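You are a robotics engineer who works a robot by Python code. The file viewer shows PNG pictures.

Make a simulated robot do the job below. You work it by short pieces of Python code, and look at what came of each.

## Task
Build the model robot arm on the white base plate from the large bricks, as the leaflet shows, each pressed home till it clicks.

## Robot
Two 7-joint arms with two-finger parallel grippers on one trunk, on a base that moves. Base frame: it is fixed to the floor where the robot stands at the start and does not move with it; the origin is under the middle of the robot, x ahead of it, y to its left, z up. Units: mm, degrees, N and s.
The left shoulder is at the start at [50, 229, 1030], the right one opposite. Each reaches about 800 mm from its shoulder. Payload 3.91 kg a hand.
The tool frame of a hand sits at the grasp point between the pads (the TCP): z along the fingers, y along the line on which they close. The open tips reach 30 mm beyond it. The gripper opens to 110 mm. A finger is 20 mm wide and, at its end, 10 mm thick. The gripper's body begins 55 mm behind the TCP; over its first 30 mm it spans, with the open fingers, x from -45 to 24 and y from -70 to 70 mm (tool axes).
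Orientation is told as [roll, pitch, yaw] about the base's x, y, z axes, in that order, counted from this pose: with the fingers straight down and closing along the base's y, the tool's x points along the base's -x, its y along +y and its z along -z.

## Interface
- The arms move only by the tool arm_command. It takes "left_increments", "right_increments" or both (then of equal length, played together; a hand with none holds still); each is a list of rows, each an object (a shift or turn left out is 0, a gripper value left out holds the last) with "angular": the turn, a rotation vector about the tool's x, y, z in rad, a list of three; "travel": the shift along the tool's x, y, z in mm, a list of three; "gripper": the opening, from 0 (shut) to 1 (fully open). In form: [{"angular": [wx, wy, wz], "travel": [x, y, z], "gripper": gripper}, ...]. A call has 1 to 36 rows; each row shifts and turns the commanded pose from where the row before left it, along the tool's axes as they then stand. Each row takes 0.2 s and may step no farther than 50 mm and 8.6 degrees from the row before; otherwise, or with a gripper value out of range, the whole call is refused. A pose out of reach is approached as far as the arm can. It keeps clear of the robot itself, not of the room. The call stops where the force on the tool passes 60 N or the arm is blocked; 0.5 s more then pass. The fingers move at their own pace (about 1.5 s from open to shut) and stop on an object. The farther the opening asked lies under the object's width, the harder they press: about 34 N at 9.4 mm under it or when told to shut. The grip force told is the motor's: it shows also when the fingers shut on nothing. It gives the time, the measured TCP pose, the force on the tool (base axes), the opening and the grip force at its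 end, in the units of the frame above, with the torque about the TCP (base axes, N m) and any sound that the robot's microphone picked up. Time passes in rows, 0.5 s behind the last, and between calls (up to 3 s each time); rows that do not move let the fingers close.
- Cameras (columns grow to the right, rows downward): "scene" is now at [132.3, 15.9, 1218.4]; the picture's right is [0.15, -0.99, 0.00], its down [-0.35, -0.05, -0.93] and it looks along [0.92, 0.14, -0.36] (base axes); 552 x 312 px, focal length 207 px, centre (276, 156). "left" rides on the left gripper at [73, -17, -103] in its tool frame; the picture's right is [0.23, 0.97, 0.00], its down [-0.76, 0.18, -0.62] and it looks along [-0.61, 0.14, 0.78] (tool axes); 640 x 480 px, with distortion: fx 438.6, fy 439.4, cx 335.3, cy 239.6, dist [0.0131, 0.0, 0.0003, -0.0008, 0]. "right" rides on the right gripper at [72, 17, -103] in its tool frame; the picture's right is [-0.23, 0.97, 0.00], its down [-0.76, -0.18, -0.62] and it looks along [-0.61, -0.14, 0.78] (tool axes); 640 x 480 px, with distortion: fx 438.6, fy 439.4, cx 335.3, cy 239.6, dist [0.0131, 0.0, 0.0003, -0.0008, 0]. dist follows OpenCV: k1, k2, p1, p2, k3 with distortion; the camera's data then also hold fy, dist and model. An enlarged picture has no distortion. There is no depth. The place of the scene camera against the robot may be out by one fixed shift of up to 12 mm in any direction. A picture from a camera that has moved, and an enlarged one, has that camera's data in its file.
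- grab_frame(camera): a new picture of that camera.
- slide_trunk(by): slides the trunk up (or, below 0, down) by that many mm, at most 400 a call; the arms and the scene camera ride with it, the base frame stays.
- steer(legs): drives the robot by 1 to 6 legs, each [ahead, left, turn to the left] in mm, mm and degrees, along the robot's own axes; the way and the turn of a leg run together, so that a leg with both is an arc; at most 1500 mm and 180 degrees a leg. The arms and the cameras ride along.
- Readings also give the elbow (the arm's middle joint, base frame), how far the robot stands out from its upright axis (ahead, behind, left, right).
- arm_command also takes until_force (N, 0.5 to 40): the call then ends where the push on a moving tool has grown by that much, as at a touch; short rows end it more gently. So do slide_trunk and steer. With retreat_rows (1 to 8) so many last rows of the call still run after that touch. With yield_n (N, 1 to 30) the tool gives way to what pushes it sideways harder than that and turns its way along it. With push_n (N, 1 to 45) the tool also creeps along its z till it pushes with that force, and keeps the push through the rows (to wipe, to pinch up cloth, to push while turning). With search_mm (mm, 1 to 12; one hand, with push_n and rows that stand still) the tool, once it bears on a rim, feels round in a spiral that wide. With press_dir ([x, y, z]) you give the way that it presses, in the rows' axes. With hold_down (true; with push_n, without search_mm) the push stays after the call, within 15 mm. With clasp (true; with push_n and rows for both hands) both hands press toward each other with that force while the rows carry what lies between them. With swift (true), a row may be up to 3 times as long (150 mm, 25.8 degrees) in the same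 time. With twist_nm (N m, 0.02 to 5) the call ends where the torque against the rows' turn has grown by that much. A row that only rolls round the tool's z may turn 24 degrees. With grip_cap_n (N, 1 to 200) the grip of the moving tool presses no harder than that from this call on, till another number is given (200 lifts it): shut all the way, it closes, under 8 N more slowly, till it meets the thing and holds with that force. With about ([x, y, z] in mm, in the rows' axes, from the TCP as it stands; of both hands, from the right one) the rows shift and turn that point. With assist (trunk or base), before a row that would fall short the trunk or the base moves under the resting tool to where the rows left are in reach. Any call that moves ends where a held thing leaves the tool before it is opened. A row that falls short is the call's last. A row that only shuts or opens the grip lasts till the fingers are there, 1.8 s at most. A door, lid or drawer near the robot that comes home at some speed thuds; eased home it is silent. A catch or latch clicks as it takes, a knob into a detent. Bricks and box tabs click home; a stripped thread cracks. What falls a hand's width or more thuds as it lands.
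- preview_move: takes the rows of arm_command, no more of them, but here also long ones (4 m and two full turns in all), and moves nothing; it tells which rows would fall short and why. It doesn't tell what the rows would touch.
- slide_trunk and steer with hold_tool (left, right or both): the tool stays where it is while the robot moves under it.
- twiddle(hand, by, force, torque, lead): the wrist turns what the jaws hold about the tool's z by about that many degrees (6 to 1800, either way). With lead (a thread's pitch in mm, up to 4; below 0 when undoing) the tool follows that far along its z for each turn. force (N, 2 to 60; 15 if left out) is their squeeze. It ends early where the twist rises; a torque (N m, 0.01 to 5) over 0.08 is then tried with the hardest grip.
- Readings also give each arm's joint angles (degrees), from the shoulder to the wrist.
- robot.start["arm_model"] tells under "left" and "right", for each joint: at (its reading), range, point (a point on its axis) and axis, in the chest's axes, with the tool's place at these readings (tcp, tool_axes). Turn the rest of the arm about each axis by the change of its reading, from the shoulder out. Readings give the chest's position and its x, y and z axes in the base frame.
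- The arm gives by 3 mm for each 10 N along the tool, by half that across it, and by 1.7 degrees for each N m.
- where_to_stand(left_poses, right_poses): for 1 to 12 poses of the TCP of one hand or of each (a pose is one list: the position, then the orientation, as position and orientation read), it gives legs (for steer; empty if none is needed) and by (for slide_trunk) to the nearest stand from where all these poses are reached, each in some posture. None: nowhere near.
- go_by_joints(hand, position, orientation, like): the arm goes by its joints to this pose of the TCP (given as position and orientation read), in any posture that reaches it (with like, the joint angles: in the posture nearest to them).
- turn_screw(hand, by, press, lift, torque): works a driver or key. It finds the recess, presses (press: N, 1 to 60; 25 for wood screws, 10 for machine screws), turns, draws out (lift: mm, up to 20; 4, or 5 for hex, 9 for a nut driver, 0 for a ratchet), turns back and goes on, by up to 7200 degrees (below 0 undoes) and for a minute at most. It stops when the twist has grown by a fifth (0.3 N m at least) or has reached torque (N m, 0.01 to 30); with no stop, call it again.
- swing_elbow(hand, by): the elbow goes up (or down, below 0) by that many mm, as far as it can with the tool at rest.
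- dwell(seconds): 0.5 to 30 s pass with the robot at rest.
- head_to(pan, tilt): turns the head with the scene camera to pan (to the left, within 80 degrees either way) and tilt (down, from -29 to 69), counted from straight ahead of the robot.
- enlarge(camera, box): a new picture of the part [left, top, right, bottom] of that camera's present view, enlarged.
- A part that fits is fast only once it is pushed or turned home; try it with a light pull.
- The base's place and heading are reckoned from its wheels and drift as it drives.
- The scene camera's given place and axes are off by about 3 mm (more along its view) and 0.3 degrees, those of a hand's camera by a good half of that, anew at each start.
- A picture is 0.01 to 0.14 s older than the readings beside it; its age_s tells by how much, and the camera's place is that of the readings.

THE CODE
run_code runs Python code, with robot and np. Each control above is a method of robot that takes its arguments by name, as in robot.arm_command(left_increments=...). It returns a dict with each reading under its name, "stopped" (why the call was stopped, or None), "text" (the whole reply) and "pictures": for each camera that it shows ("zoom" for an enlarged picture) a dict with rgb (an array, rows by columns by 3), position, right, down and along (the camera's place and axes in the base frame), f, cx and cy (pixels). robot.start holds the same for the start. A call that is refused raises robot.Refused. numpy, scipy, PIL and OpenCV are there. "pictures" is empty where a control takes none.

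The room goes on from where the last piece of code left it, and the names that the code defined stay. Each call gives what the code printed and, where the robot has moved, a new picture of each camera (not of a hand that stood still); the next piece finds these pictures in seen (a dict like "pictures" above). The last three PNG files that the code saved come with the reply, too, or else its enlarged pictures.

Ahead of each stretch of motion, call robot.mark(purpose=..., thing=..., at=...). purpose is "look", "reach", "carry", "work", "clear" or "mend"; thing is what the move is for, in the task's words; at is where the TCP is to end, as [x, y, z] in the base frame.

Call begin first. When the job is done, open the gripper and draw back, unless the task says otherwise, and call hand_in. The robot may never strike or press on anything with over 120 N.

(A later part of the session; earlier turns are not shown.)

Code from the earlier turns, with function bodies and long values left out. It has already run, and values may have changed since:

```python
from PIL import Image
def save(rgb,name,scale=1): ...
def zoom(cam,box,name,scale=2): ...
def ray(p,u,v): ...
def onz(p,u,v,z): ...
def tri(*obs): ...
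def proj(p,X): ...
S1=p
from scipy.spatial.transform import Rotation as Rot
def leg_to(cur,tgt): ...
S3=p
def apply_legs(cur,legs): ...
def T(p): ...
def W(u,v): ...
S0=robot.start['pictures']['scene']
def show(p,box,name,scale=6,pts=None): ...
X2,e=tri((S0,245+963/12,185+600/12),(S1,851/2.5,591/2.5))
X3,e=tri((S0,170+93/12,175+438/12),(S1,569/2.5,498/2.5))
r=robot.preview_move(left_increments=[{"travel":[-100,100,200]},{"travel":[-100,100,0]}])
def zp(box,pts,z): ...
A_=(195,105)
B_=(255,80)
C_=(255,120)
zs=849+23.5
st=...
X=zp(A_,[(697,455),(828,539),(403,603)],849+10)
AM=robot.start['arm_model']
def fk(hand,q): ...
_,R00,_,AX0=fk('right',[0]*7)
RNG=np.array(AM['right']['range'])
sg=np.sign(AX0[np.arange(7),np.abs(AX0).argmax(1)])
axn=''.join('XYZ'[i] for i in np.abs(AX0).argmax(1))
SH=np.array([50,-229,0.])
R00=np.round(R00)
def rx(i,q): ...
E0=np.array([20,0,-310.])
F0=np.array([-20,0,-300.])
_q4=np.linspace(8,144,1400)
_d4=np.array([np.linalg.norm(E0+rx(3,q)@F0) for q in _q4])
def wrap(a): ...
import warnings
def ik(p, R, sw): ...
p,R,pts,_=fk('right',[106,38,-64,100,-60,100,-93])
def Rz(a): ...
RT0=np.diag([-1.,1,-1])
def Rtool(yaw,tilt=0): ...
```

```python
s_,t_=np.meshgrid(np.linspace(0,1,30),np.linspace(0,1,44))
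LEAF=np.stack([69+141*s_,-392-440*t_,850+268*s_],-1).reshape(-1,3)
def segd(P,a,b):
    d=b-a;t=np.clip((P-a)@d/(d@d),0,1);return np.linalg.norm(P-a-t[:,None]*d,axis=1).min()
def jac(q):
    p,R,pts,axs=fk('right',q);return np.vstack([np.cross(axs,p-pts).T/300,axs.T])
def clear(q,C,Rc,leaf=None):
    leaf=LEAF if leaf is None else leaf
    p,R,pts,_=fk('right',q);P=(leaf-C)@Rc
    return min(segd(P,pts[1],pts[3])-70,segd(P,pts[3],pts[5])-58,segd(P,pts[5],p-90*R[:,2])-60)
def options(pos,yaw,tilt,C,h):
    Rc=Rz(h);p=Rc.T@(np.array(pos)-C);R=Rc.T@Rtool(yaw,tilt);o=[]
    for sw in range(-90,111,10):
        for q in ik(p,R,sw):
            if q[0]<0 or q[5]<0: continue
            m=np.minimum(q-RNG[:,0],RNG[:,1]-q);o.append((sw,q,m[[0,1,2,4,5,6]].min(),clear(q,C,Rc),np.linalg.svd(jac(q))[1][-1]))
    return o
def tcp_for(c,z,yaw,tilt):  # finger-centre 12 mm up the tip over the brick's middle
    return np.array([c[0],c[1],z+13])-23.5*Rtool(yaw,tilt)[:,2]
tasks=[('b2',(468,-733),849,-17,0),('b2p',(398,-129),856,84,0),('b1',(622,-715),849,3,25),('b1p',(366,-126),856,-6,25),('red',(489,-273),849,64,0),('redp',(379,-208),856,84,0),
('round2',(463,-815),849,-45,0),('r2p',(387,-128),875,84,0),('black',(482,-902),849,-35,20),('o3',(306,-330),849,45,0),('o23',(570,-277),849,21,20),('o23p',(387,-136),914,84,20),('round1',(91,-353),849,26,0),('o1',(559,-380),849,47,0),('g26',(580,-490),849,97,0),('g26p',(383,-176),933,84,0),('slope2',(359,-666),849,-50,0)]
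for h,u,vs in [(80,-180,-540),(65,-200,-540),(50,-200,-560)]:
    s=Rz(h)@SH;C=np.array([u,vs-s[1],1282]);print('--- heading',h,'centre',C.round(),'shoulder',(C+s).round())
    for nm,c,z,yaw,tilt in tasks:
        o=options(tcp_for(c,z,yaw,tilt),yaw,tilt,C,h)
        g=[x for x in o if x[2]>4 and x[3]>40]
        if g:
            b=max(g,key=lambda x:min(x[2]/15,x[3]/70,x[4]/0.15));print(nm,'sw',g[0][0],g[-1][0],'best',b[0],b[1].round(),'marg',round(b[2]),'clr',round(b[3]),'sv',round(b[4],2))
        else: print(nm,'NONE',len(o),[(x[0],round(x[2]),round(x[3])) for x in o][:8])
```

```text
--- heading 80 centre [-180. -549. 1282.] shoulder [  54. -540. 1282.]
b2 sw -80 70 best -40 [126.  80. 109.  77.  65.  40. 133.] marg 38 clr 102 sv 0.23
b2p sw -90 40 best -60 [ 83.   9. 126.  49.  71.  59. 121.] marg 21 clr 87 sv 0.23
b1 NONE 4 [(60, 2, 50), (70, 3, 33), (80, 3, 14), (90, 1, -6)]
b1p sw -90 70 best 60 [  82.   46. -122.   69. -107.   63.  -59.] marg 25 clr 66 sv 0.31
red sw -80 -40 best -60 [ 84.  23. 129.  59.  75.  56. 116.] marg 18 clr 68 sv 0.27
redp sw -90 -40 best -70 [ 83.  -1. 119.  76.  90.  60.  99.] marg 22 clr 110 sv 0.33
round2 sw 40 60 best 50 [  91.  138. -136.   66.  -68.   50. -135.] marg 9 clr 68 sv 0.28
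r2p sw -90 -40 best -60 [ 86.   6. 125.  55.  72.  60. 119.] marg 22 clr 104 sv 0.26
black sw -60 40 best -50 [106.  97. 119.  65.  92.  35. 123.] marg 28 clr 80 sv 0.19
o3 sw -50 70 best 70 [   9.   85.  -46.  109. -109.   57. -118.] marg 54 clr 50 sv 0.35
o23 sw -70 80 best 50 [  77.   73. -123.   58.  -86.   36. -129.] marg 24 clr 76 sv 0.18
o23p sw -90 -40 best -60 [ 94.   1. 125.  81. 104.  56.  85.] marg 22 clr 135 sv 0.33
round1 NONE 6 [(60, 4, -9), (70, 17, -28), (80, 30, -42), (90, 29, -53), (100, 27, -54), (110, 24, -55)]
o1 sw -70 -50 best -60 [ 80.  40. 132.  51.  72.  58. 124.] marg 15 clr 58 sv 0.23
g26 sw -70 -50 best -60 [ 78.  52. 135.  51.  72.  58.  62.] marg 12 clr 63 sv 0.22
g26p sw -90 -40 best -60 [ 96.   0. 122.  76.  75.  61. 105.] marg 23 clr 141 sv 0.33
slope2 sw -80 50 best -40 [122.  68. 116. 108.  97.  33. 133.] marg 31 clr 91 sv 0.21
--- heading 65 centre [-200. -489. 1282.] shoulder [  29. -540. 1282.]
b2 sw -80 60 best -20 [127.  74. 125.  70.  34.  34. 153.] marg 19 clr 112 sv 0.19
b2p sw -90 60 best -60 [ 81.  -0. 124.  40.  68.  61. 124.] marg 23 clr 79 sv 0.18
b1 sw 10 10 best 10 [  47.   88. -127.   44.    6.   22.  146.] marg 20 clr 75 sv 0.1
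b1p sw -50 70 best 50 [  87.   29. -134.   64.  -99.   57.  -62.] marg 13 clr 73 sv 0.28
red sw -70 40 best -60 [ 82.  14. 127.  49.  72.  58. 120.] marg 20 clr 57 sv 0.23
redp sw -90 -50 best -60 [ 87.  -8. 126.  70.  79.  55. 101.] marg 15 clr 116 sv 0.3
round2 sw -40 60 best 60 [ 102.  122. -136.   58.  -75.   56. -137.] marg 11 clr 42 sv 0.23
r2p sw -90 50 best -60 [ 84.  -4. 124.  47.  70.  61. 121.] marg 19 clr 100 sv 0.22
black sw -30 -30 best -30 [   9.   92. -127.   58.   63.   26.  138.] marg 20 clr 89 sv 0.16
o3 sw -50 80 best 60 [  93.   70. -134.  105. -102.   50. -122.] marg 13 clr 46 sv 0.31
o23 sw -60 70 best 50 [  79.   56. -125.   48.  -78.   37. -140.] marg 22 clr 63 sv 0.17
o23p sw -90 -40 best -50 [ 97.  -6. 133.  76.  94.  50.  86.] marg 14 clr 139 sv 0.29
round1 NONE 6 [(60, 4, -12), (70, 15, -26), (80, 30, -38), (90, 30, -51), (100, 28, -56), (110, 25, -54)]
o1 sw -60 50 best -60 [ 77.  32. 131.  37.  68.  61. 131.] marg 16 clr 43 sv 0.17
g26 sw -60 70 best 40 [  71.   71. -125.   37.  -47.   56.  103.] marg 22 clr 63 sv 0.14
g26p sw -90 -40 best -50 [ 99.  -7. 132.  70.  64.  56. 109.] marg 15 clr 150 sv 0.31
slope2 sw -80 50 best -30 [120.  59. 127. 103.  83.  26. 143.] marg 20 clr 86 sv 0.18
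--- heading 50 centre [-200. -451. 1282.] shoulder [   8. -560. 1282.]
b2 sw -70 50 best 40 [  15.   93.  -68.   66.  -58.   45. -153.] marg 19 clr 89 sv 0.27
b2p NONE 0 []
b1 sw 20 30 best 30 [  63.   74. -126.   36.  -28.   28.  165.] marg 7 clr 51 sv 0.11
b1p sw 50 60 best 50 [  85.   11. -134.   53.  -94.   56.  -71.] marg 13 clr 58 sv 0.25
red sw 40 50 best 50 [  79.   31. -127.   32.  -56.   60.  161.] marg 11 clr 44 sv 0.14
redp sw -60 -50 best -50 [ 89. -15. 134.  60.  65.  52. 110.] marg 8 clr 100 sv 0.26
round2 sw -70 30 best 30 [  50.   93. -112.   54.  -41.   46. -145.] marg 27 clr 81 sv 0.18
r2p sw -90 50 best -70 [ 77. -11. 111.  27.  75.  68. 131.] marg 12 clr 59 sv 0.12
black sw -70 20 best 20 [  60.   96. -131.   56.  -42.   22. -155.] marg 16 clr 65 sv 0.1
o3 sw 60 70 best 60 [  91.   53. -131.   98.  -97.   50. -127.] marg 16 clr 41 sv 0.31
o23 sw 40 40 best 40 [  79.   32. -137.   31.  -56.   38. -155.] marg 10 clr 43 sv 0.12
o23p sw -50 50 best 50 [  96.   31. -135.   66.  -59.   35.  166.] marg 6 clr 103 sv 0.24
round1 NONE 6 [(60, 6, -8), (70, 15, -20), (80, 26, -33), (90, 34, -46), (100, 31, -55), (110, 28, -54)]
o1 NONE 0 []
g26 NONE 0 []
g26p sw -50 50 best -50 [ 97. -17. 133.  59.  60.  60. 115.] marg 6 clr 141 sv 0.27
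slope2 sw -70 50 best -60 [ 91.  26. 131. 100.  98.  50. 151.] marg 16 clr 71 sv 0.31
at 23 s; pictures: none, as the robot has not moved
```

```python
def boxd(P,lo,hi): return np.linalg.norm(np.maximum(0,np.maximum(np.array(lo)-P,P-np.array(hi))),axis=1).min()
def clear(q,C,Rc,leaf=None):
    leaf=LEAF if leaf is None else leaf
    p,R,pts,_=fk('right',q);P=(leaf-C)@Rc;Pt=(P-p)@R
    arm=min(segd(P,pts[1],pts[3])-70,segd(P,pts[3],pts[5])-58)
    hand=min(segd(P,pts[5],p-120*R[:,2])-55,boxd(Pt,[-47,-72,-125],[30,72,-55]),boxd(Pt,[30,-10,-140],[100,45,-85]),boxd(Pt,[-12,-45,-55],[12,45,30]))
    return min(arm,hand+25)
def options(pos,yaw,tilt,C,h,sws=range(-100,111,10)):
    Rc=Rz(h);p=Rc.T@(np.array(pos)-C);R=Rc.T@Rtool(yaw,tilt);o=[]
    for sw in sws:
        for q in ik(p,R,sw):
            if q[0]<0: continue
            m=np.minimum(q-RNG[:,0],RNG[:,1]-q);o.append((sw,q,m[[0,1,2,4,5,6]].min(),clear(q,C,Rc),np.linalg.svd(jac(q))[1][-1]))
    return o
score=lambda x:min(x[2]/15,x[3]/70,x[4]/0.15)
tasks=[('b2',(468,-733),849,[-17],[0]),('b2p',(398,-129),856,[84],[0]),('b1',(622,-715),849,[3],[20,25,30]),('red',(489,-273),849,[64],[0]),('redp',(379,-208),856,[84],[0]),
('round2',(463,-815),849,[-45,45],[0]),('r2p',(387,-128),875,[84],[0]),('black',(482,-902),849,[-45,45],[0,10,20]),('o3',(306,-330),849,[45],[0]),('o23',(570,-277),849,[21],[10,20]),('round1',(91,-353),849,[-64,-90,116,90],[-30,-15,0,15,30]),('o1',(559,-380),849,[47],[0,10]),('g26',(580,-490),849,[97],[0]),('g26p',(383,-176),933,[84],[0]),('slope2',(359,-666),849,[-50],[0])]
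for h,u,vs in [(80,-180,-540),(88,-175,-550),(72,-190,-550)]:
    s=Rz(h)@SH;C=np.array([u,vs-s[1],1282]);print('--- heading',h,'centre',C.round(),'shoulder',(C+s).round())
    for nm,c,z,yaws,tilts in tasks:
        o=[x+(yaw,tilt) for yaw in yaws for tilt in tilts for x in options(tcp_for(c,z,yaw,tilt),yaw,tilt,C,h)]
        for fam in (1,-1):
            g=[x for x in o if x[1][2]*fam>0]
            if g:
                b=max(g,key=score);print(nm,'in ' if fam>0 else 'out','yaw/tilt',b[5:],'sw',b[0],b[1].round(),'marg',round(b[2]),'clr',round(b[3]),'sv',round(b[4],2))
```

```text
18 clr 80 sv 0.22
redp in  yaw/tilt (84, 0) sw -70 [ 83.  -1. 119.  76. -90. -60. -81.] marg 22 clr 110 sv 0.33
redp out yaw/tilt (84, 0) sw 60 [  85.   66. -123.   76.   98.  -53.    4.] marg 24 clr 81 sv 0.29
round2 out yaw/tilt (-45, 0) sw 50 [  91.  138. -136.   66.  112.  -50.   45.] marg 9 clr 68 sv 0.28
r2p in  yaw/tilt (84, 0) sw -60 [  86.    6.  125.   55. -108.  -60.  -61.] marg 22 clr 104 sv 0.26
r2p out yaw/tilt (84, 0) sw 60 [  83.   52. -119.   55.  108.  -60.   -5.] marg 28 clr 73 sv 0.24
black in  yaw/tilt (-45, 20) sw -50 [110.  96. 115.  65. -93. -32. -43.] marg 32 clr 80 sv 0.18
black out yaw/tilt (-45, 10) sw 50 [  95.  140. -138.   53.  110.  -45.   36.] marg 7 clr 52 sv 0.23
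o3 in  yaw/tilt (45, 0) sw -60 [ 91.  -4. 133. 109. -75. -49. -75.] marg 14 clr 40 sv 0.31
o3 out yaw/tilt (45, 0) sw 70 [   9.   85.  -46.  109. -109.   57. -118.] marg 54 clr 50 sv 0.35
o23 in  yaw/tilt (21, 20) sw -60 [ 82.  27. 131.  58. -91. -38. -34.] marg 16 clr 58 sv 0.22
o23 out yaw/tilt (21, 20) sw 50 [  77.   73. -123.   58.   94.  -36.   51.] marg 24 clr 76 sv 0.18
round1 in  yaw/tilt (-64, -15) sw 100 [ 164.  116.  146.  137.   29.  -66. -158.] marg 1 clr -54 sv 0.31
round1 out yaw/tilt (-90, 30) sw 60 [  87.   42. -135.  111.  -83.   63.   51.] marg 12 clr 46 sv 0.39
o1 in  yaw/tilt (47, 10) sw -60 [ 83.  38. 131.  63. -91. -51. -73.] marg 16 clr 65 sv 0.27
o1 out yaw/tilt (47, 10) sw 50 [  55.   87. -100.   63.  112.  -40.    1.] marg 47 clr 82 sv 0.21
g26 in  yaw/tilt (97, 0) sw -60 [  78.   52.  135.   51. -108.  -58. -118.] marg 12 clr 63 sv 0.22
g26p in  yaw/tilt (84, 0) sw -60 [  96.    0.  122.   76. -105.  -61.  -75.] marg 23 clr 141 sv 0.33
g26p out yaw/tilt (84, 0) sw 70 [  91.   67. -115.   76.   97.  -67.    4.] marg 32 clr 91 sv 0.33
slope2 in  yaw/tilt (-50, 0) sw -40 [122.  68. 116. 108. -83. -33. -47.] marg 31 clr 91 sv 0.21
slope2 out yaw/tilt (-50, 0) sw 0 [  29.  114. -122.  108.    0.    3. -152.] marg 20 clr 86 sv 0.2
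--- heading 88 centre [-175. -592. 1282.] shoulder [  56. -550. 1282.]
b2 in  yaw/tilt (-17, 0) sw -50 [ 109.   83.  117.   79. -104.  -46.  -50.] marg 30 clr 93 sv 0.25
b2 out yaw/tilt (-17, 0) sw -30 [  19.  100. -137.   79. -126.  -34.  -42.] marg 10 clr 110 sv 0.2
b2p in  yaw/tilt (84, 0) sw -60 [  82.   18.  127.   45. -110.  -60.  -56.] marg 20 clr 79 sv 0.21
b2p out yaw/tilt (84, 0) sw 50 [  81.   54. -127.   45.  120.  -56.  -12.] marg 20 clr 66 sv 0.19
b1 in  yaw/tilt (3, 20) sw -40 [ 163.   93.   70.   52. -104.  -36.  -62.] marg 7 clr 78 sv 0.2
b1 out yaw/tilt (3, 25) sw -40 [   4.   88. -130.   58.  -90.  -34.  -76.] marg 17 clr 81 sv 0.2
red in  yaw/tilt (64, 0) sw -60 [  83.   31.  130.   57. -106.  -57.  -62.] marg 17 clr 64 sv 0.26
red out yaw/tilt (64, 0) sw 50 [  79.   76. -124.   57.  115.  -52.   -3.] marg 23 clr 79 sv 0.21
redp in  yaw/tilt (84, 0) sw -70 [ 83.   7. 120.  74. -91. -60. -79.] marg 27 clr 106 sv 0.32
redp out yaw/tilt (84, 0) sw 60 [  82.   72. -120.   74.   99.  -54.    4.] marg 27 clr 80 sv 0.28
round2 in  yaw/tilt (-45, 0) sw -60 [ 149.   95.   68.   68. -101.  -54.  -25.] marg 21 clr 76 sv 0.3
round2 out yaw/tilt (-45, 0) sw 40 [  86.  142. -141.   68.  121.  -44.   44.] marg 5 clr 88 sv 0.28
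r2p in  yaw/tilt (84, 0) sw -60 [  85.   14.  126.   52. -109.  -60.  -58.] marg 21 clr 97 sv 0.24
r2p out yaw/tilt (84, 0) sw 50 [  87.   55. -131.   52.  119.  -56.   -8.] marg 16 clr 80 sv 0.22
black in  yaw/tilt (-45, 20) sw -50 [ 97. 102. 129.  68.  90.  32. 135.] marg 18 clr 82 sv 0.18
black out yaw/tilt (-45, 0) sw 50 [ 100.  142. -140.   38.  122.  -58.   23.] marg 5 clr 43 sv 0.17
o3 in  yaw/tilt (45, 0) sw -50 [ 97.   9. 138. 108. -80. -41. -75.] marg 9 clr 40 sv 0.26
o3 out yaw/tilt (45, 0) sw 60 [  13.   91.  -55.  108. -104.   49. -115.] marg 56 clr 51 sv 0.31
o23 in  yaw/tilt (21, 20) sw -60 [ 81.  34. 132.  57. -92. -37. -32.] marg 15 clr 55 sv 0.21
o23 out yaw/tilt (21, 20) sw 50 [  67.   79. -113.   57.   95.  -36.   51.] marg 34 clr 75 sv 0.18
round1 in  yaw/tilt (-90, -30) sw 90 [ 155.  113.  141.  138.   -7.  -61. -107.] marg 6 clr -54 sv 0.3
round1 out yaw/tilt (-90, 30) sw 60 [  86.   49. -134.  109.  -81.   64.   50.] marg 13 clr 44 sv 0.39
o1 in  yaw/tilt (47, 10) sw -60 [ 82.  45. 132.  63. -92. -51. -71.] marg 15 clr 65 sv 0.27
o1 out yaw/tilt (47, 10) sw 40 [ 20.  92. -74.  63. 124. -35.  -2.] marg 40 clr 91 sv 0.21
g26 in  yaw/tilt (97, 0) sw -70 [  70.   56.  134.   52.  -98.  -62. -118.] marg 13 clr 51 sv 0.22
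g26 out yaw/tilt (97, 0) sw 30 [  77.   94. -139.   52.  140.  -47.  -73.] marg 8 clr 88 sv 0.11
g26p in  yaw/tilt (84, 0) sw -70 [ 90.   5. 114.  74. -97. -67. -74.] marg 28 clr 131 sv 0.34
g26p out yaw/tilt (84, 0) sw 70 [  91.   73. -115.   74.   97.  -67.    3.] marg 32 clr 90 sv 0.32
slope2 in  yaw/tilt (-50, 0) sw -40 [133.  73. 105. 109. -81. -33. -47.] marg 37 clr 91 sv 0.21
slope2 out yaw/tilt (-50, 0) sw 0 [  40.  118. -134.  109.    0.    2. -151.] marg 13 clr 87 sv 0.24
--- heading 72 centre [-190. -527. 1282.] shoulder [  43. -550. 1282.]
b2 in  yaw/tilt (-17, 0) sw -30 [125.  75. 118.  76.  51.  36. 142.] marg 29 clr 109 sv 0.21
b2 out yaw/tilt (-17, 0) sw 20 [  57.  111. -130.   76.  143.  -31.   18.] marg 17 clr 119 sv 0.22
b2p in  yaw/tilt (84, 0) sw -60 [  81.    5.  125.   41. -111.  -61.  -55.] marg 22 clr 75 sv 0.19
b2p out yaw/tilt (84, 0) sw 50 [  82.   37. -129.   41.  122.  -58.  -15.] marg 18 clr 58 sv 0.18
b1 in  yaw/tilt (3, 30) sw -10 [134.  86. 127.  57.  72.  18.  97.] marg 20 clr 91 sv 0.09
b1 out yaw/tilt (3, 25) sw 0 [  28.   92. -118.   53.   30.   19.  131.] marg 29 clr 89 sv 0.11
red in  yaw/tilt (64, 0) sw -60 [  82.   18.  128.   53. -107.  -58.  -60.] marg 19 clr 59 sv 0.25
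red out yaw/tilt (64, 0) sw 50 [  82.   60. -128.   53.  117.  -53.   -7.] marg 19 clr 74 sv 0.21
redp in  yaw/tilt (84, 0) sw -60 [  87.   -3.  127.   71. -100.  -54.  -78.] marg 20 clr 113 sv 0.3
redp out yaw/tilt (84, 0) sw 60 [  85.   56. -123.   71.  100.  -54.    1.] marg 24 clr 78 sv 0.28
round2 in  yaw/tilt (-45, 0) sw -40 [ 115.   84.  119.   64. -123.  -45.  -17.] marg 28 clr 93 sv 0.2
round2 out yaw/tilt (-45, 0) sw 50 [  91.  128. -136.   64.  112.  -50.   46.] marg 11 clr 67 sv 0.26
r2p in  yaw/tilt (84, 0) sw -60 [  84.    1.  124.   48. -110.  -61.  -57.] marg 23 clr 95 sv 0.23
r2p out yaw/tilt (84, 0) sw 50 [  87.   39. -131.   48.  120.  -57.  -11.] marg 16 clr 75 sv 0.21
black in  yaw/tilt (-45, 10) sw -40 [ 111.   95.  123.   52. -124.  -40.  -18.] marg 24 clr 79 sv 0.15
black out yaw/tilt (-45, 20) sw -40 [   1.   91. -127.   65.   76.   26.  142.] marg 20 clr 88 sv 0.17
o3 in  yaw/tilt (45, 0) sw -60 [ 91. -11. 132. 106. -77. -49. -72.] marg 12 clr 36 sv 0.31
o3 out yaw/tilt (45, 0) sw 60 [  94.   75. -136.  106. -103.   49. -118.] marg 11 clr 49 sv 0.31
o23 in  yaw/tilt (21, 20) sw -60 [ 81.  21. 130.  52. -95. -38. -28.] marg 17 clr 49 sv 0.21
o23 out yaw/tilt (21, 20) sw 50 [  78.   63. -124.   52.   99.  -37.   46.] marg 23 clr 69 sv 0.18
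round1 in  yaw/tilt (-90, -30) sw 100 [ 161.  117.  137.  138.   -1.  -57. -124.] marg 9 clr -55 sv 0.32
round1 out yaw/tilt (90, -30) sw 60 [  87.   35. -135.  109.  -82.   65. -132.] marg 12 clr 39 sv 0.4
o1 in  yaw/tilt (47, 10) sw -60 [ 83.  31. 130.  58. -94. -52. -69.] marg 17 clr 60 sv 0.26
o1 out yaw/tilt (47, 10) sw 50 [  78.   77. -123.   58.  115.  -41.   -2.] marg 24 clr 78 sv 0.19
g26 in  yaw/tilt (97, 0) sw -60 [  77.   45.  134.   45. -110.  -59. -114.] marg 13 clr 57 sv 0.2
g26 out yaw/tilt (97, 0) sw 40 [  72.   79. -125.   45.  131.  -52.  -72.] marg 22 clr 75 sv 0.16
g26p in  yaw/tilt (84, 0) sw -60 [  95.   -6.  123.   71. -107.  -62.  -72.] marg 17 clr 140 sv 0.32
g26p out yaw/tilt (84, 0) sw 70 [  90.   57. -114.   71.   98.  -67.    1.] marg 33 clr 89 sv 0.32
slope2 in  yaw/tilt (-50, 0) sw -40 [113.  59. 126. 107. -85. -33. -43.] marg 21 clr 89 sv 0.21
slope2 out yaw/tilt (-50, 0) sw 0 [   6.  111.  -96.  107.    0.    4. -150.] marg 22 clr 85 sv 0.16
at 23 s; pictures: none, as the robot has not moved
```

```python
def Wp(u,v,h): return [*W(u,v),h-4.3]
cur=r_cur=[319.6,1239.2,-54.0]
w1=Wp(-470,-100,15);w2=Wp(-400,-535,76)
legs=[leg_to(cur,w1),leg_to(w1,w2)];print(legs)
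robot.mark(purpose="reach",thing="blue brick",at=[*W(-180,-260).round(),1307])
robot.head_to(pan=-38,tilt=33)
r=robot.steer(legs=legs);print(r['text'])
p=robot.grab_frame(camera='scene')['pictures']['scene']; save(p['rgb'],'a.png',2.5); S5=p
```

```text
[[-11.258408221084455, -588.7646320756307, 64.7], [-273.9567456844468, -372.1518404026513, 61.0]]
t: 34.2
left_position: [85.4, 762.3, 1327.6]
left_orientation: [0.0, 0.1, 71.8]
left_contact_force: [0.3, -0.3, 0.3]
left_moment: [-0.04, 0.01, -0.04]
left_finger_gap: 110.0
left_grasp_force: 0.1
left_joint angles: [114.6, 40.9, -80.3, 89.1, 109.9, -115.3, 54.4]
left_elbow: [-163.9, 663.0, 1382.8]
right_position: [378.9, 537.0, 1306.8]
right_orientation: [0.0, -0.1, 71.7]
right_contact_force: [0.0, 0.0, 0.0]
right_moment: [0.02, -0.01, 0.0]
right_finger_gap: 109.9
right_grasp_force: 0.1
right_joint angles: [106.8, 38.2, -64.2, 115.1, -60.0, 115.3, -93.1]
right_elbow: [620.3, 420.6, 1361.1]
trunk travel left (down, up): [-498.0, 5.0]
robot x, y, heading: [142.1, 272.9, 71.6]
stands out: [493.0, 295.0, 484.0, 475.0]
chest position: [143.5, 274.6, 1278.1]
chest axes: [[0.3141, 0.9494, -0.0001], [-0.9494, 0.3141, -0.0004], [-0.0003, 0.0003, 1.0]]
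head pan, tilt: [-38.1, 32.9]
cut short: leg 1, 2
at 34 s; pictures: scene, right, left, a.png
```

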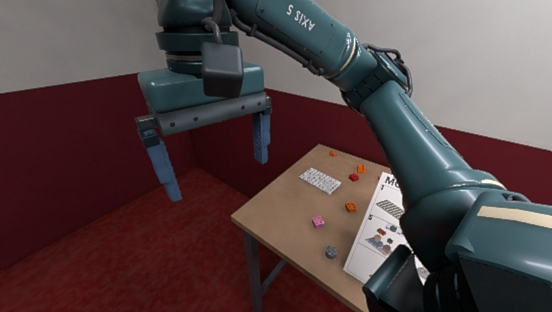

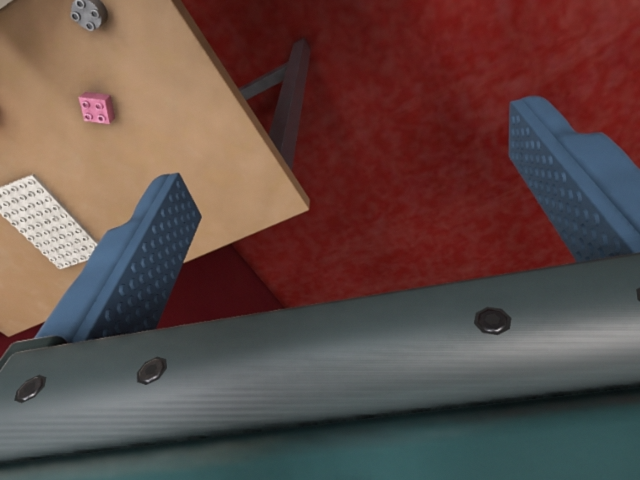

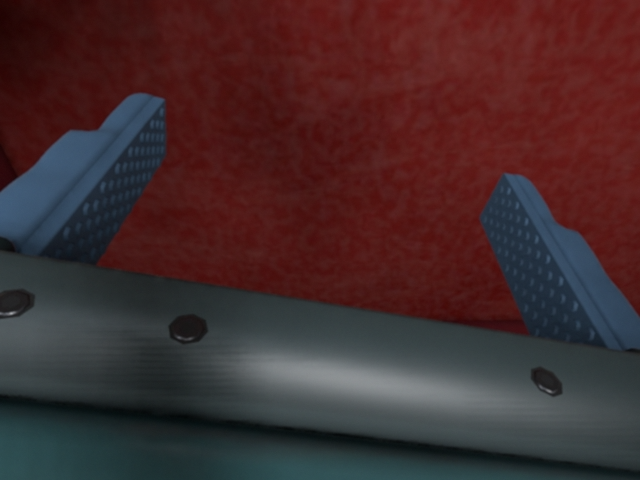

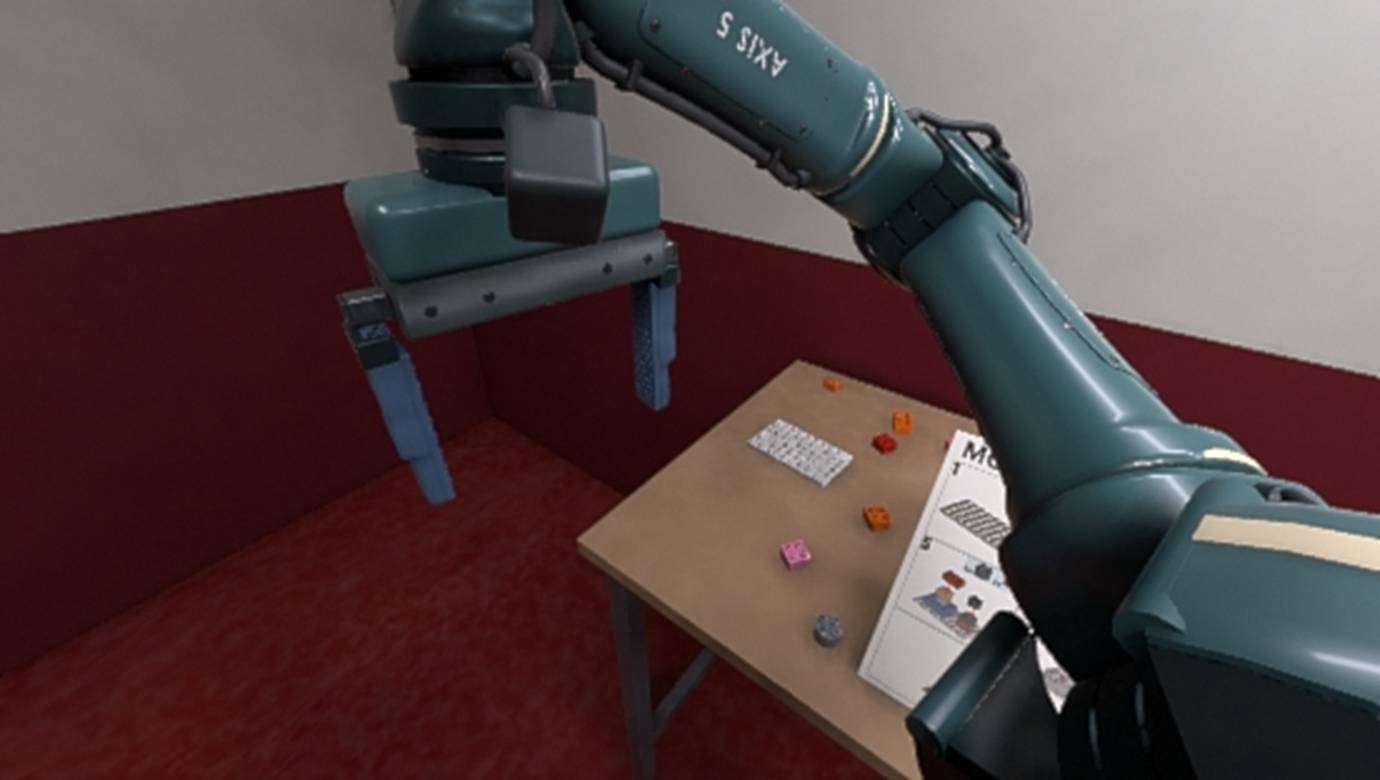

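```python
z1=zoom('scene',[222,190,314,242],'a.png')
z2=zoom('scene',[290,138,382,190],'b.png')
z3=zoom('scene',[310,240,430,308],'c.png')
for nm,uv in dict(FL=(578,541),BL=(799,360),fe=(905,751),leafBL=(859,674),pink=(795,558),round1=(827,636)).items():
    X=onz(S5,uv[0]/2.5,uv[1]/2.5,849);print(nm,X.round(),T(X))
print('topL',T(onz(S5,958/2.5,430/2.5,1118)))
```

```text
6.00 times; it has an f, cx and cy of its own (312, 552, 3)
6.00 times; it has an f, cx and cy of its own (312, 552, 3)
4.59 times; it has an f, cx and cy of its own (312, 552, 3)
FL [574. 778. 849.] [ -5. -12.]
BL [1250.  726.  849.] [673. -12.]
fe [560. 308. 849.] [  16. -481.]
leafBL [611. 373. 849.] [  62. -413.]
pink [721. 501. 849.] [ 162. -276.]
round1 [635. 421. 849.] [  82. -363.]
topL [ 199. -413.]
at 34 s; pictures: a.png, b.png, c.png
```

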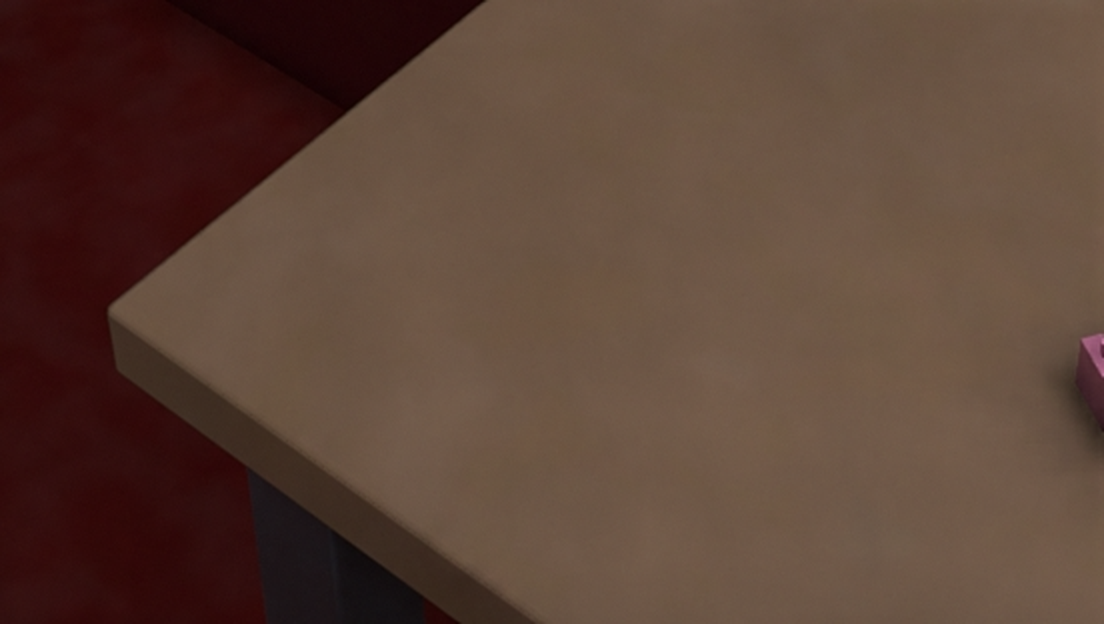

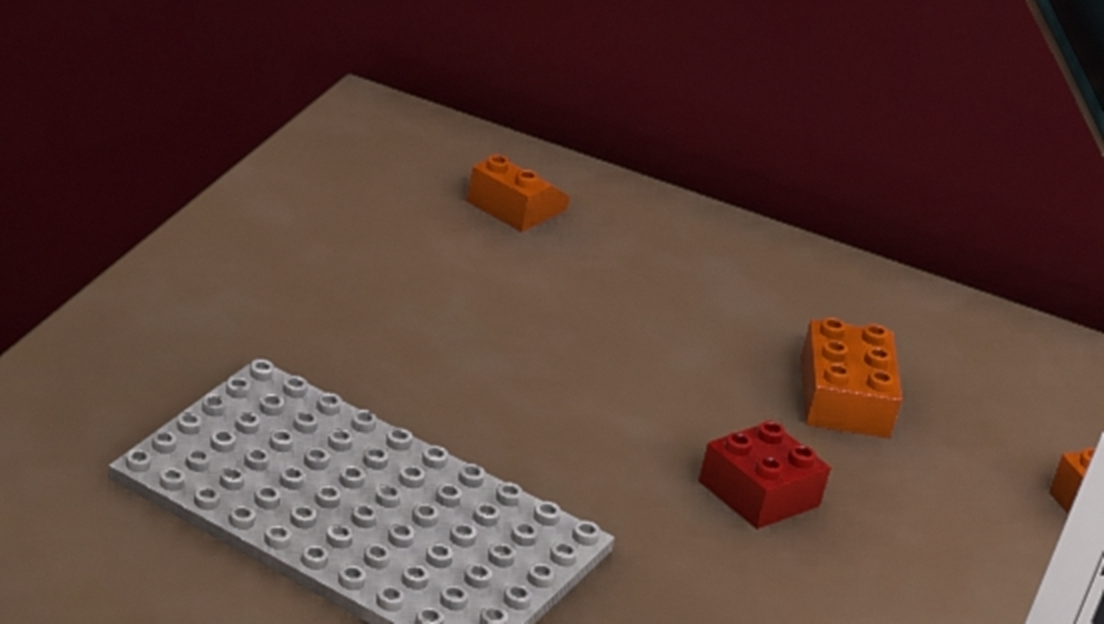

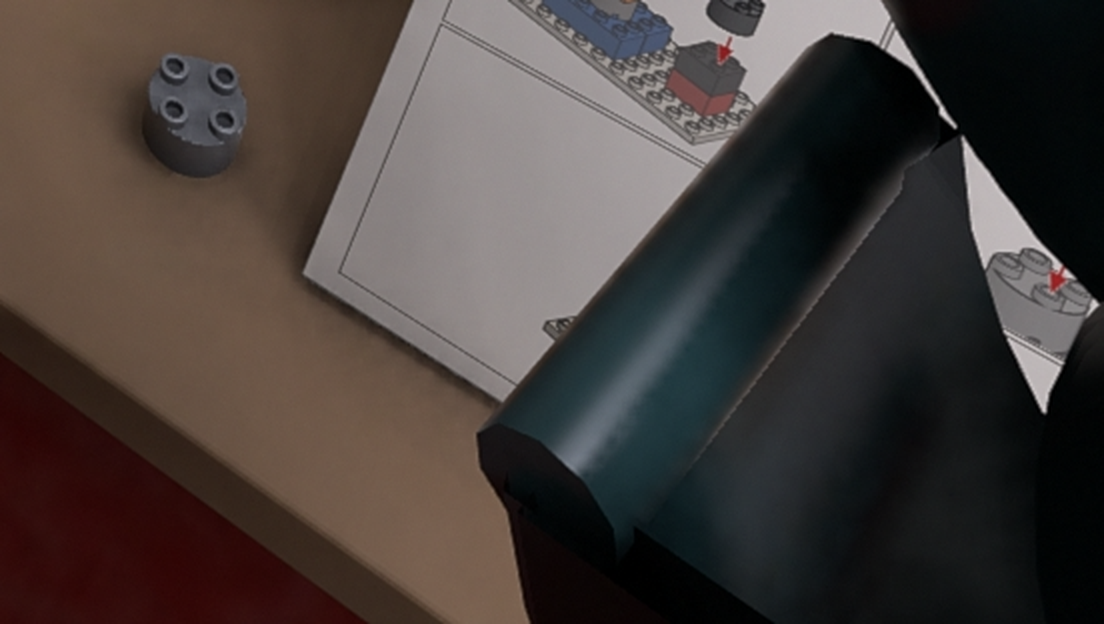

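```python
FL=np.array([573,778.])
for uv in [(0,298),(440,622)]: print(T(onz(z3,uv[0]/2,uv[1]/2,849)))
cur=[142.1,272.9,71.6];print('me',T(cur))
seenS=set()
for u in [500,540,570,590,610,630,650,670]:
  for v in [-400,-500,-600,-700,-800]:
    for hand in ['right']:
        r=robot.where_to_stand(**{hand+'_poses':[[*W(u,v),885,0,0,0]]})
        if r.get('legs') is not None:
            s=apply_legs(cur,r['legs']);print(u,v,'stand',T(s),round(s[2]+4.3),'z',1277+r['by'],end=' | ')
        else: print(u,v,None,end=' | ')
  print()
```

```text
[   1. -329.]
[  -1. -467.]
me [-392. -536.]
500 -400 stand [-210. -427.] 76 z 1177.0 | 500 -500 stand [-210. -427.] 76 z 1177.0 | 500 -600 stand [-228. -500.] 76 z 1077.0 | 500 -700 stand [-210. -736.] 76 z 1177.0 | 500 -800 stand [-210. -736.] 76 z 1177.0 | 
540 -400 stand [-210. -427.] 76 z 1077.0 | 540 -500 stand [-174. -591.] 91 z 977.0 | 540 -600 stand [-174. -591.] 91 z 977.0 | 540 -700 stand [-192. -664.] 76 z 977.0 | 540 -800 stand [-210. -736.] 76 z 1077.0 | 
570 -400 stand [-210. -427.] 76 z 1077.0 | 570 -500 stand [-174. -591.] 91 z 977.0 | 570 -600 stand [-174. -591.] 91 z 977.0 | 570 -700 stand [-192. -664.] 76 z 977.0 | 570 -800 stand [-210. -736.] 76 z 1077.0 | 
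590 -400 stand [-210. -427.] 76 z 1077.0 | 590 -500 stand [-174. -591.] 91 z 977.0 | 590 -600 stand [-174. -591.] 91 z 977.0 | 590 -700 stand [-192. -664.] 76 z 977.0 | 590 -800 stand [-210. -736.] 76 z 1077.0 | 
610 -400 stand [-191. -354.] 76 z 977.0 | 610 -500 stand [-174. -591.] 91 z 977.0 | 610 -600 stand [-174. -591.] 91 z 977.0 | 610 -700 stand [-192. -664.] 76 z 977.0 | 610 -800 None | 
630 -400 None | 630 -500 None | 630 -600 None | 630 -700 None | 630 -800 None | 
650 -400 None | 650 -500 None | 650 -600 None | 650 -700 None | 650 -800 None | 
670 -400 None | 670 -500 None | 670 -600 None | 670 -700 None | 670 -800 None |
at 34 s; pictures: scene
```

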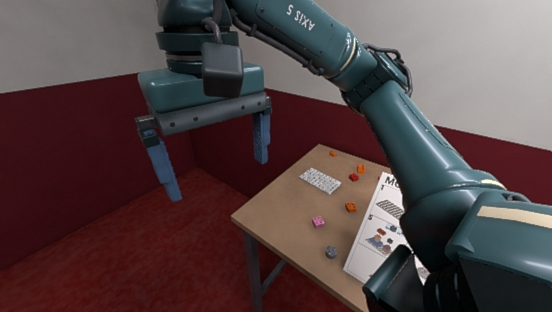

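```python
tgt=[*W(-190,-535),71.6]
robot.mark(purpose="reach",thing="blue brick",at=[*W(25,-255).round(),1307])
r=robot.steer(legs=[leg_to(cur,tgt)]);print(r['text'])
cur=r['robot x, y, heading'];print(T(cur))
p=robot.grab_frame(camera='scene')['pictures']['scene']; save(p['rgb'],'a.png',2.5); S6=p
```

```text
t: 40.8
left_position: [277.3, 746.4, 1328.4]
left_orientation: [0.0, 0.0, 72.0]
left_contact_force: [-0.1, -0.4, -0.2]
left_moment: [0.02, 0.0, 0.02]
left_finger_gap: 110.0
left_grasp_force: 0.1
left_joint angles: [114.6, 40.9, -80.3, 89.1, 109.9, -115.3, 54.4]
left_elbow: [29.3, 646.6, 1384.6]
right_position: [572.8, 520.7, 1307.2]
right_orientation: [0.0, -0.1, 71.9]
right_contact_force: [0.7, 0.1, -0.2]
right_moment: [-0.01, 0.0, -0.01]
right_finger_gap: 109.9
right_grasp_force: 0.1
right_joint angles: [106.8, 38.2, -64.2, 115.1, -60.0, 115.3, -93.1]
right_elbow: [817.5, 407.8, 1361.1]
trunk travel left (down, up): [-498.0, 5.0]
robot x, y, heading: [339.7, 258.5, 71.9]
stands out: [493.0, 295.0, 484.0, 475.0]
chest position: [338.7, 258.0, 1278.4]
chest axes: [[0.3093, 0.951, 0.0], [-0.951, 0.3093, 0.0], [0.0, 0.0, 1.0]]
head pan, tilt: [-38.1, 32.9]
stops so far: 1
stopped in leg 1: the robot was blocked (the scanner: something stands in the base's way); the commanded pose is now the measured one
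[-194. -536.]
at 41 s; pictures: scene, right, left, a.png
```

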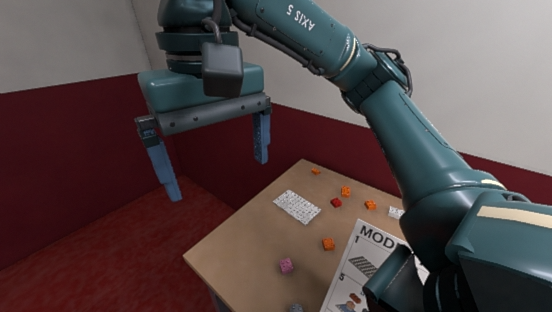

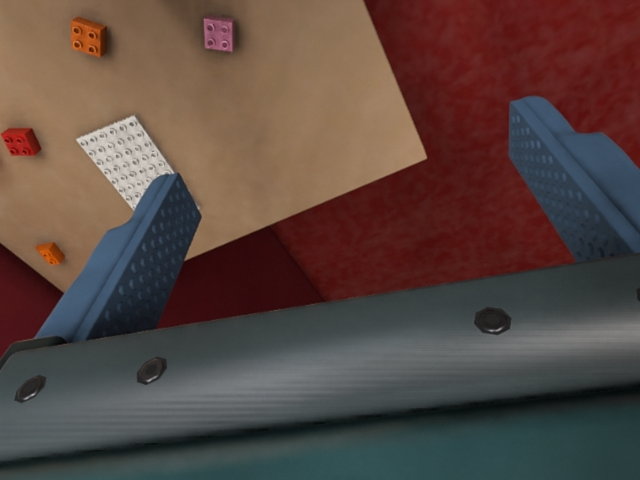

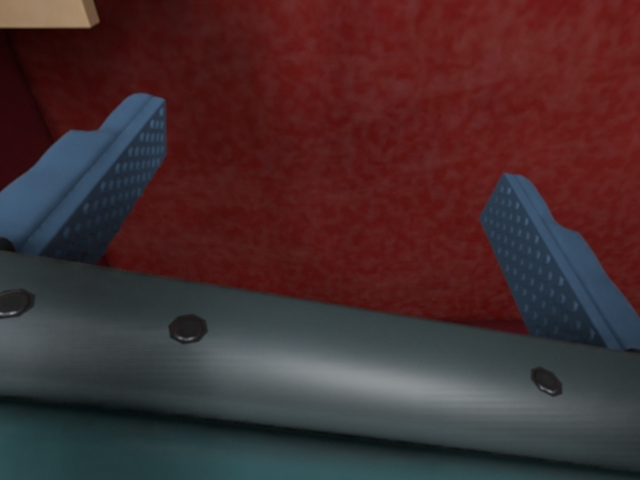

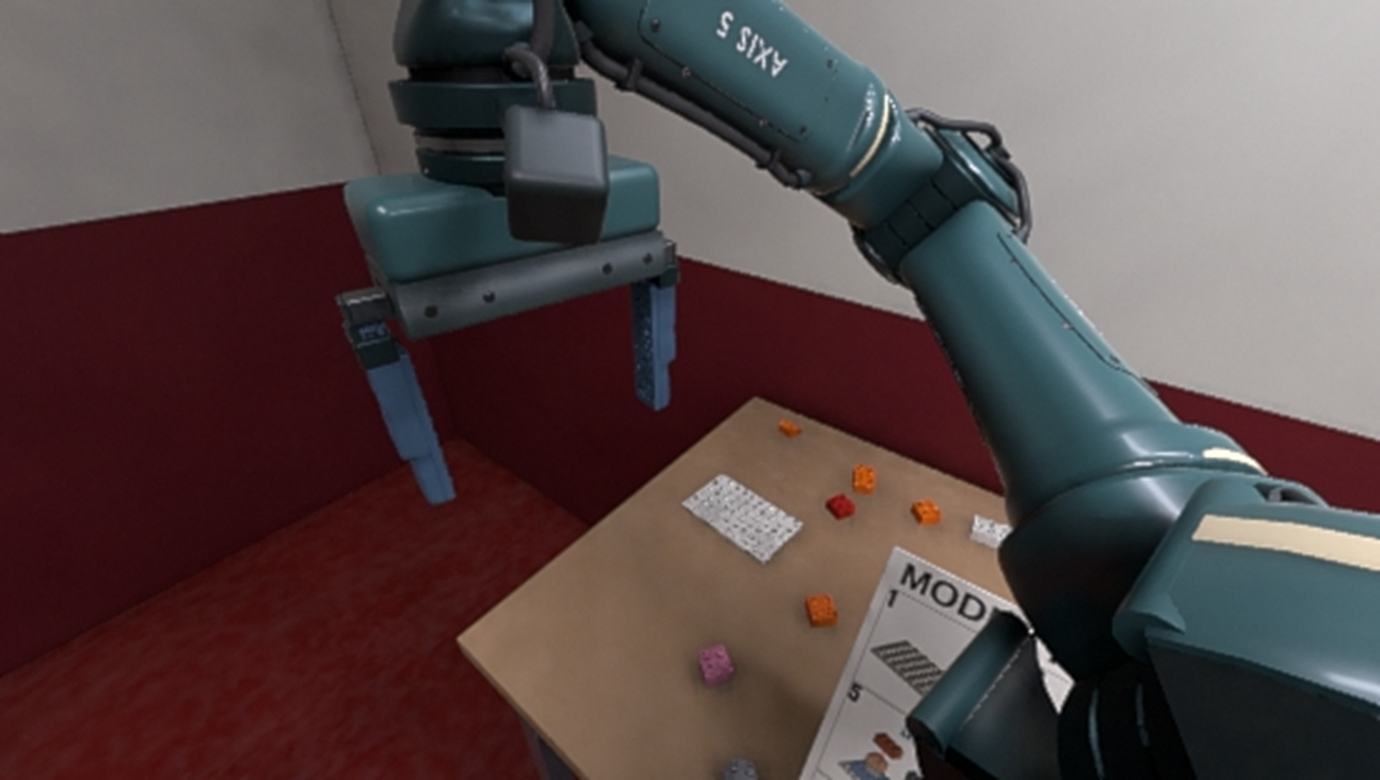

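```python
src='''
import numpy as np, cv2
from scipy.optimize import least_squares
from scipy.ndimage import map_coordinates, gaussian_filter
from scipy.spatial.transform import Rotation as Rot
DIM=dict(pitch=16.0,h=19.2,sh=4.5,ro=4.7,ri=3.1,gap=0.1,ph=6.4,lip=4.0)
def model(kind,nx=2,ny=2,D=None,studs=None):
    """origin: middle of the underside; x along nx. returns samples (P,Tn,tag) and solids"""
    D=D or DIM; p=D['pitch'];h=D['ph'] if kind=='plate' else D['h']
    a=nx*p/2-D['gap'];b=ny*p/2-D['gap'];P=[];Tn=[];tag=[]
    def line(A,B,t,step=1.5):
        A=np.array(A,float);B=np.array(B,float);L=np.linalg.norm(B-A);n=max(2,int(L/step))
        for s in np.linspace(min(1.2/L,.3),1-min(1.2/L,.3),n): P.append(A+s*(B-A));Tn.append((B-A)/L);tag.append(t)
    def circ(c,r,t,n=20):
        for th in np.arange(n)*2*np.pi/n: P.append(np.array(c)+[r*np.cos(th),r*np.sin(th),0]);Tn.append([-np.sin(th),np.cos(th),0]);tag.append(t)
    S=[((i-(nx-1)/2)*p,(j-(ny-1)/2)*p) for i in range(nx) for j in range(ny)]
    if kind=='slope': S=[s for s in S if s[0]<0]
    if kind=='round':
        circ([0,0,h],a,'top',60);circ([0,0,0],a,'bot',60);sol=[('cyl',0,0,a,0,h)]
    elif kind=='slope':
        l=D['lip']
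        for y in(-b,b):
            line([-a,y,h],[0,y,h],'top');line([0,y,h],[a,y,l],'top');line([-a,y,0],[a,y,0],'bot');line([-a,y,0],[-a,y,h],'ver')
        line([-a,-b,h],[-a,b,h],'top');line([0,-b,h],[0,b,h],'top');line([a,-b,l],[a,b,l],'top');line([a,-b,0],[a,b,0],'bot');line([-a,-b,0],[-a,b,0],'bot')
        n=np.array([h-l,0,a]);n=n/np.linalg.norm(n)
        sol=[('box',[-a,-b,0],[a,b,h],(n,n[2]*h))]
    else:
        C=[(-a,-b),(a,-b),(a,b),(-a,b)]
        for i in range(4):
            A,B=C[i],C[(i+1)%4];line([*A,h],[*B,h],'top');line([*A,0],[*B,0],'bot');line([*A,0],[*A,h],'ver')
        sol=[('box',[-a,-b,0],[a,b,h],None)]
    for s in S:
        circ([*s,h+D['sh']],D['ro'],'so');circ([*s,h+D['sh']],D['ri'],'si',14);sol.append(('cyl',*s,D['ro'],h,h+D['sh']))
    return dict(P=np.array(P),T=np.array(Tn,float),tag=np.array(tag),sol=sol)
def hidden(P,o,sol,e=0.15):
    d=o-P;out=np.zeros(len(P),bool)
    with np.errstate(all='ignore'):
      for s in sol:
        if s[0]=='box':
            t1=(np.array(s[1])+e-P)/d;t2=(np.array(s[2])-e-P)/d
            lo=np.minimum(t1,t2).max(1);hi=np.maximum(t1,t2).min(1)
            if s[3] is not None:
                n,c=s[3];dn=d@n;t=(c-e-P@n)/dn
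                lo=np.where(dn<0,np.maximum(lo,t),lo);hi=np.where(dn>0,np.minimum(hi,t),hi)
        else:
            _,x,y,r,z0,z1=s;q=P[:,:2]-[x,y];A=(d[:,:2]**2).sum(1);B=(q*d[:,:2]).sum(1);Cc=(q**2).sum(1)-(r-e)**2;Dd=B*B-A*Cc
            sq=np.sqrt(np.maximum(Dd,0));ta=(z0+e-P[:,2])/d[:,2];tb=(z1-e-P[:,2])/d[:,2]
            lo=np.maximum((-B-sq)/A,np.minimum(ta,tb));hi=np.where(Dd>0,np.minimum((-B+sq)/A,np.maximum(ta,tb)),-1)
        out|=(hi>np.maximum(lo,0))&(lo<1)
    return out
def pose(v):
    """x,y,z,yaw,(rx,ry)"""
    R=Rot.from_euler('z',v[3],degrees=True).as_matrix()
    if len(v)>4: R=Rot.from_rotvec(np.radians([v[4],v[5],0])).as_matrix()@R
    return R,np.array(v[:3],float)
def pj(p,X):
    X=X-np.array(p['position']);c=X@np.array([p['right'],p['down'],p['along']]).T
    x=c[:,0]/c[:,2];y=c[:,1]/c[:,2]
    if p.get('dist') is not None:
        k1,k2,p1,p2,k3=p['dist'];r2=x*x+y*y;k=1+k1*r2
        x,y=x*k+2*p1*x*y+p2*(r2+2*x*x),y*k+p1*(r2+2*y*y)+2*p2*x*y
    return np.stack([p['cx']+p['f']*x-.5,p['cy']+p.get('fy',p['f'])*y-.5],1)
def visible(p,m,v,occ=(),tags=None):
    R,t=pose(v);cam=np.array(p['position'],float);X=m['P']@R.T+t
    ok=~hidden(m['P'],(cam-t)@R,m['sol'])
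    for Ro,to,sol in occ: ok&=~hidden((X-to)@Ro,(cam-to)@Ro,sol)
    uv=pj(p,X);H,Wd=p['rgb'].shape[:2]
    ok&=(uv[:,0]>4)&(uv[:,0]<Wd-5)&(uv[:,1]>4)&(uv[:,1]<H-5)
    if tags: ok&=np.isin(m['tag'],tags)
    return ok
def prep(p,s):
    k='_g%.1f'%s
    if k not in p:
        im=np.sqrt(p['rgb'].astype(float)+8)
        p[k]=[np.stack([gaussian_filter(im[...,c],s,order=o) for c in range(3)]) for o in((0,1),(1,0))]
    return p[k]
def geo(p,m,v,ok):
    R,t=pose(v);X=m['P'][ok]@R.T+t;uv=pj(p,X);d=pj(p,X+0.1*m['T'][ok]@R.T)-uv
    d/=np.linalg.norm(d,axis=1)[:,None]+1e-9
    return uv,np.stack([-d[:,1],d[:,0]],1)
def strength(p,uv,n,s):
    gx,gy=prep(p,s);c=[uv[...,1],uv[...,0]]
    return np.sqrt(sum((map_coordinates(gx[k],c,order=1,mode='nearest')*n[...,0]+map_coordinates(gy[k],c,order=1,mode='nearest')*n[...,1])**2 for k in range(3)))
def coarse(p,m,v,occ=(),rxy=12,ryaw=8,step=1.0,tags=None):
    v=np.array(v,float);sc=p['f']/np.linalg.norm(v[:3]-p['position']);s=max(1.0,round(0.45*step*sc,1));best=(-1,v)
    ok=visible(p,m,v,occ,tags);g=np.arange(-rxy,rxy+.1,step);dx,dy=[a.ravel() for a in np.meshgrid(g,g)]
    gx,gy=prep(p,s);H,Wd=gx.shape[1:]
    cap=np.percentile(np.sqrt((gx**2+gy**2).sum(0)),97)
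    for dyaw in np.arange(-ryaw,ryaw+.1,2.0):
        w=v.copy();w[3]+=dyaw;uv,n=geo(p,m,w,ok);R,t=pose(w);X=m['P'][ok]@R.T+t
        XX=X[None]+np.stack([dx,dy,0*dx],1)[:,None];U=np.rint(pj(p,XX.reshape(-1,3))).astype(int).reshape(len(dx),-1,2)
        U[...,0]=U[...,0].clip(0,Wd-1);U[...,1]=U[...,1].clip(0,H-1)
        e=np.sqrt(((gx[:,U[...,1],U[...,0]]*n[:,0]+gy[:,U[...,1],U[...,0]]*n[:,1])**2).sum(0));e=np.minimum(e,cap).mean(1);i=e.argmax()
        if e[i]>best[0]: w[0]+=dx[i];w[1]+=dy[i];best=(e[i],w)
    return best[1]
def refine(ps,m,v,free=(0,1,3),occ=(),ranges=(1.0,0.7,0.5,0.4),tags=None,info=False):
    v=np.array(v,float);free=list(free);ps=ps if isinstance(ps,list) else [ps]
    for rg in ranges:
        obs=[]
        for p in ps:
            sc=p['f']/np.linalg.norm(v[:3]-p['position']);ok=visible(p,m,v,occ,tags);uv,n=geo(p,m,v,ok)
            r=max(2.0,rg*sc);ts=np.linspace(-r,r,21);e=strength(p,uv[:,None]+ts[None,:,None]*n[:,None],n[:,None],1.3)
            i=e.argmax(1);good=(i>0)&(i<20);i=i.clip(1,19);k=np.arange(len(i));a,b,c=e[k,i-1],e[k,i],e[k,i+1]
            t=ts[i]+(ts[1]-ts[0])*np.clip(.5*(a-c)/(a-2*b+c-1e-9),-1,1)
            w=np.sqrt(np.minimum(b/np.percentile(b,70),1))*good
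            obs.append((p,ok,uv+t[:,None]*n,n,w,sc))
        def res(x,raw=False):
            u=v.copy();u[free]=x;R,t=pose(u)
            return np.concatenate([((pj(p,m['P'][ok]@R.T+t)-q)*n).sum(1)/sc*((w>0.3) if raw else w) for p,ok,q,n,w,sc in obs])
        v[free]=least_squares(res,v[free],loss='cauchy',f_scale=0.15).x
    r=res(v[free],True);g=r!=0
    st=dict(n=int(g.sum()),of=len(r),med=round(float(np.median(abs(r[g]))),3))
    return (v,st,obs) if info else (v,st)
def overlay(p,items,name,occ=(),scale=2):
    im=cv2.resize(np.clip(255*(p['rgb']/255.)**0.75,0,255).astype('uint8'),None,fx=scale,fy=scale,interpolation=cv2.INTER_CUBIC)
    for m,v in items:
        ok=visible(p,m,v,occ);uv,n=geo(p,m,v,ok)
        for q in (uv+.5)*scale-.5: cv2.circle(im,(int(round(q[0]*8)),int(round(q[1]*8))),12,(0,255,0),-1,cv2.LINE_AA,3)
    if name: cv2.imwrite(name,im[...,::-1])
    return im
'''
open('vis.py','w').write(src); exec(src)
for nm,uv in dict(FL=(457,638),BL=(756,397)).items():
    X=onz(S6,uv[0]/2.5,uv[1]/2.5,849);print(nm,X.round(),T(X))
print('topL',T(onz(S6,896/2.5,547/2.5,1118)))
zs1=robot.enlarge(camera='scene',box=[251,181,343,233])['pictures']['zoom']
zr1=robot.enlarge(camera='right',box=[60,105,220,225])['pictures']['zoom']
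mp=model('plate',10,6)
out=[]
for z,nm in((zs1,'a.png'),(zr1,'b.png')):
    v=coarse(z,mp,[*W(384,-160),849,80],rxy=14,ryaw=4)
    v,s=refine(z,mp,v,free=(0,1,2,3));print(v.round(2),s,T(v));overlay(z,[(mp,v)],nm);out.append(v)
```

```text
FL [575. 781. 849.] [2. 3.]
BL [1249.  727.  849.] [678.  -0.]
topL [ 209. -403.]
[942.91 591.68 846.63  79.96] {'n': 1621, 'of': 2534, 'med': 0.341} [ 383. -158.]
[944.18 592.79 843.9   79.77] {'n': 1649, 'of': 2532, 'med': 0.188} [ 384. -157.]
at 41 s; pictures: a.png, b.png
```

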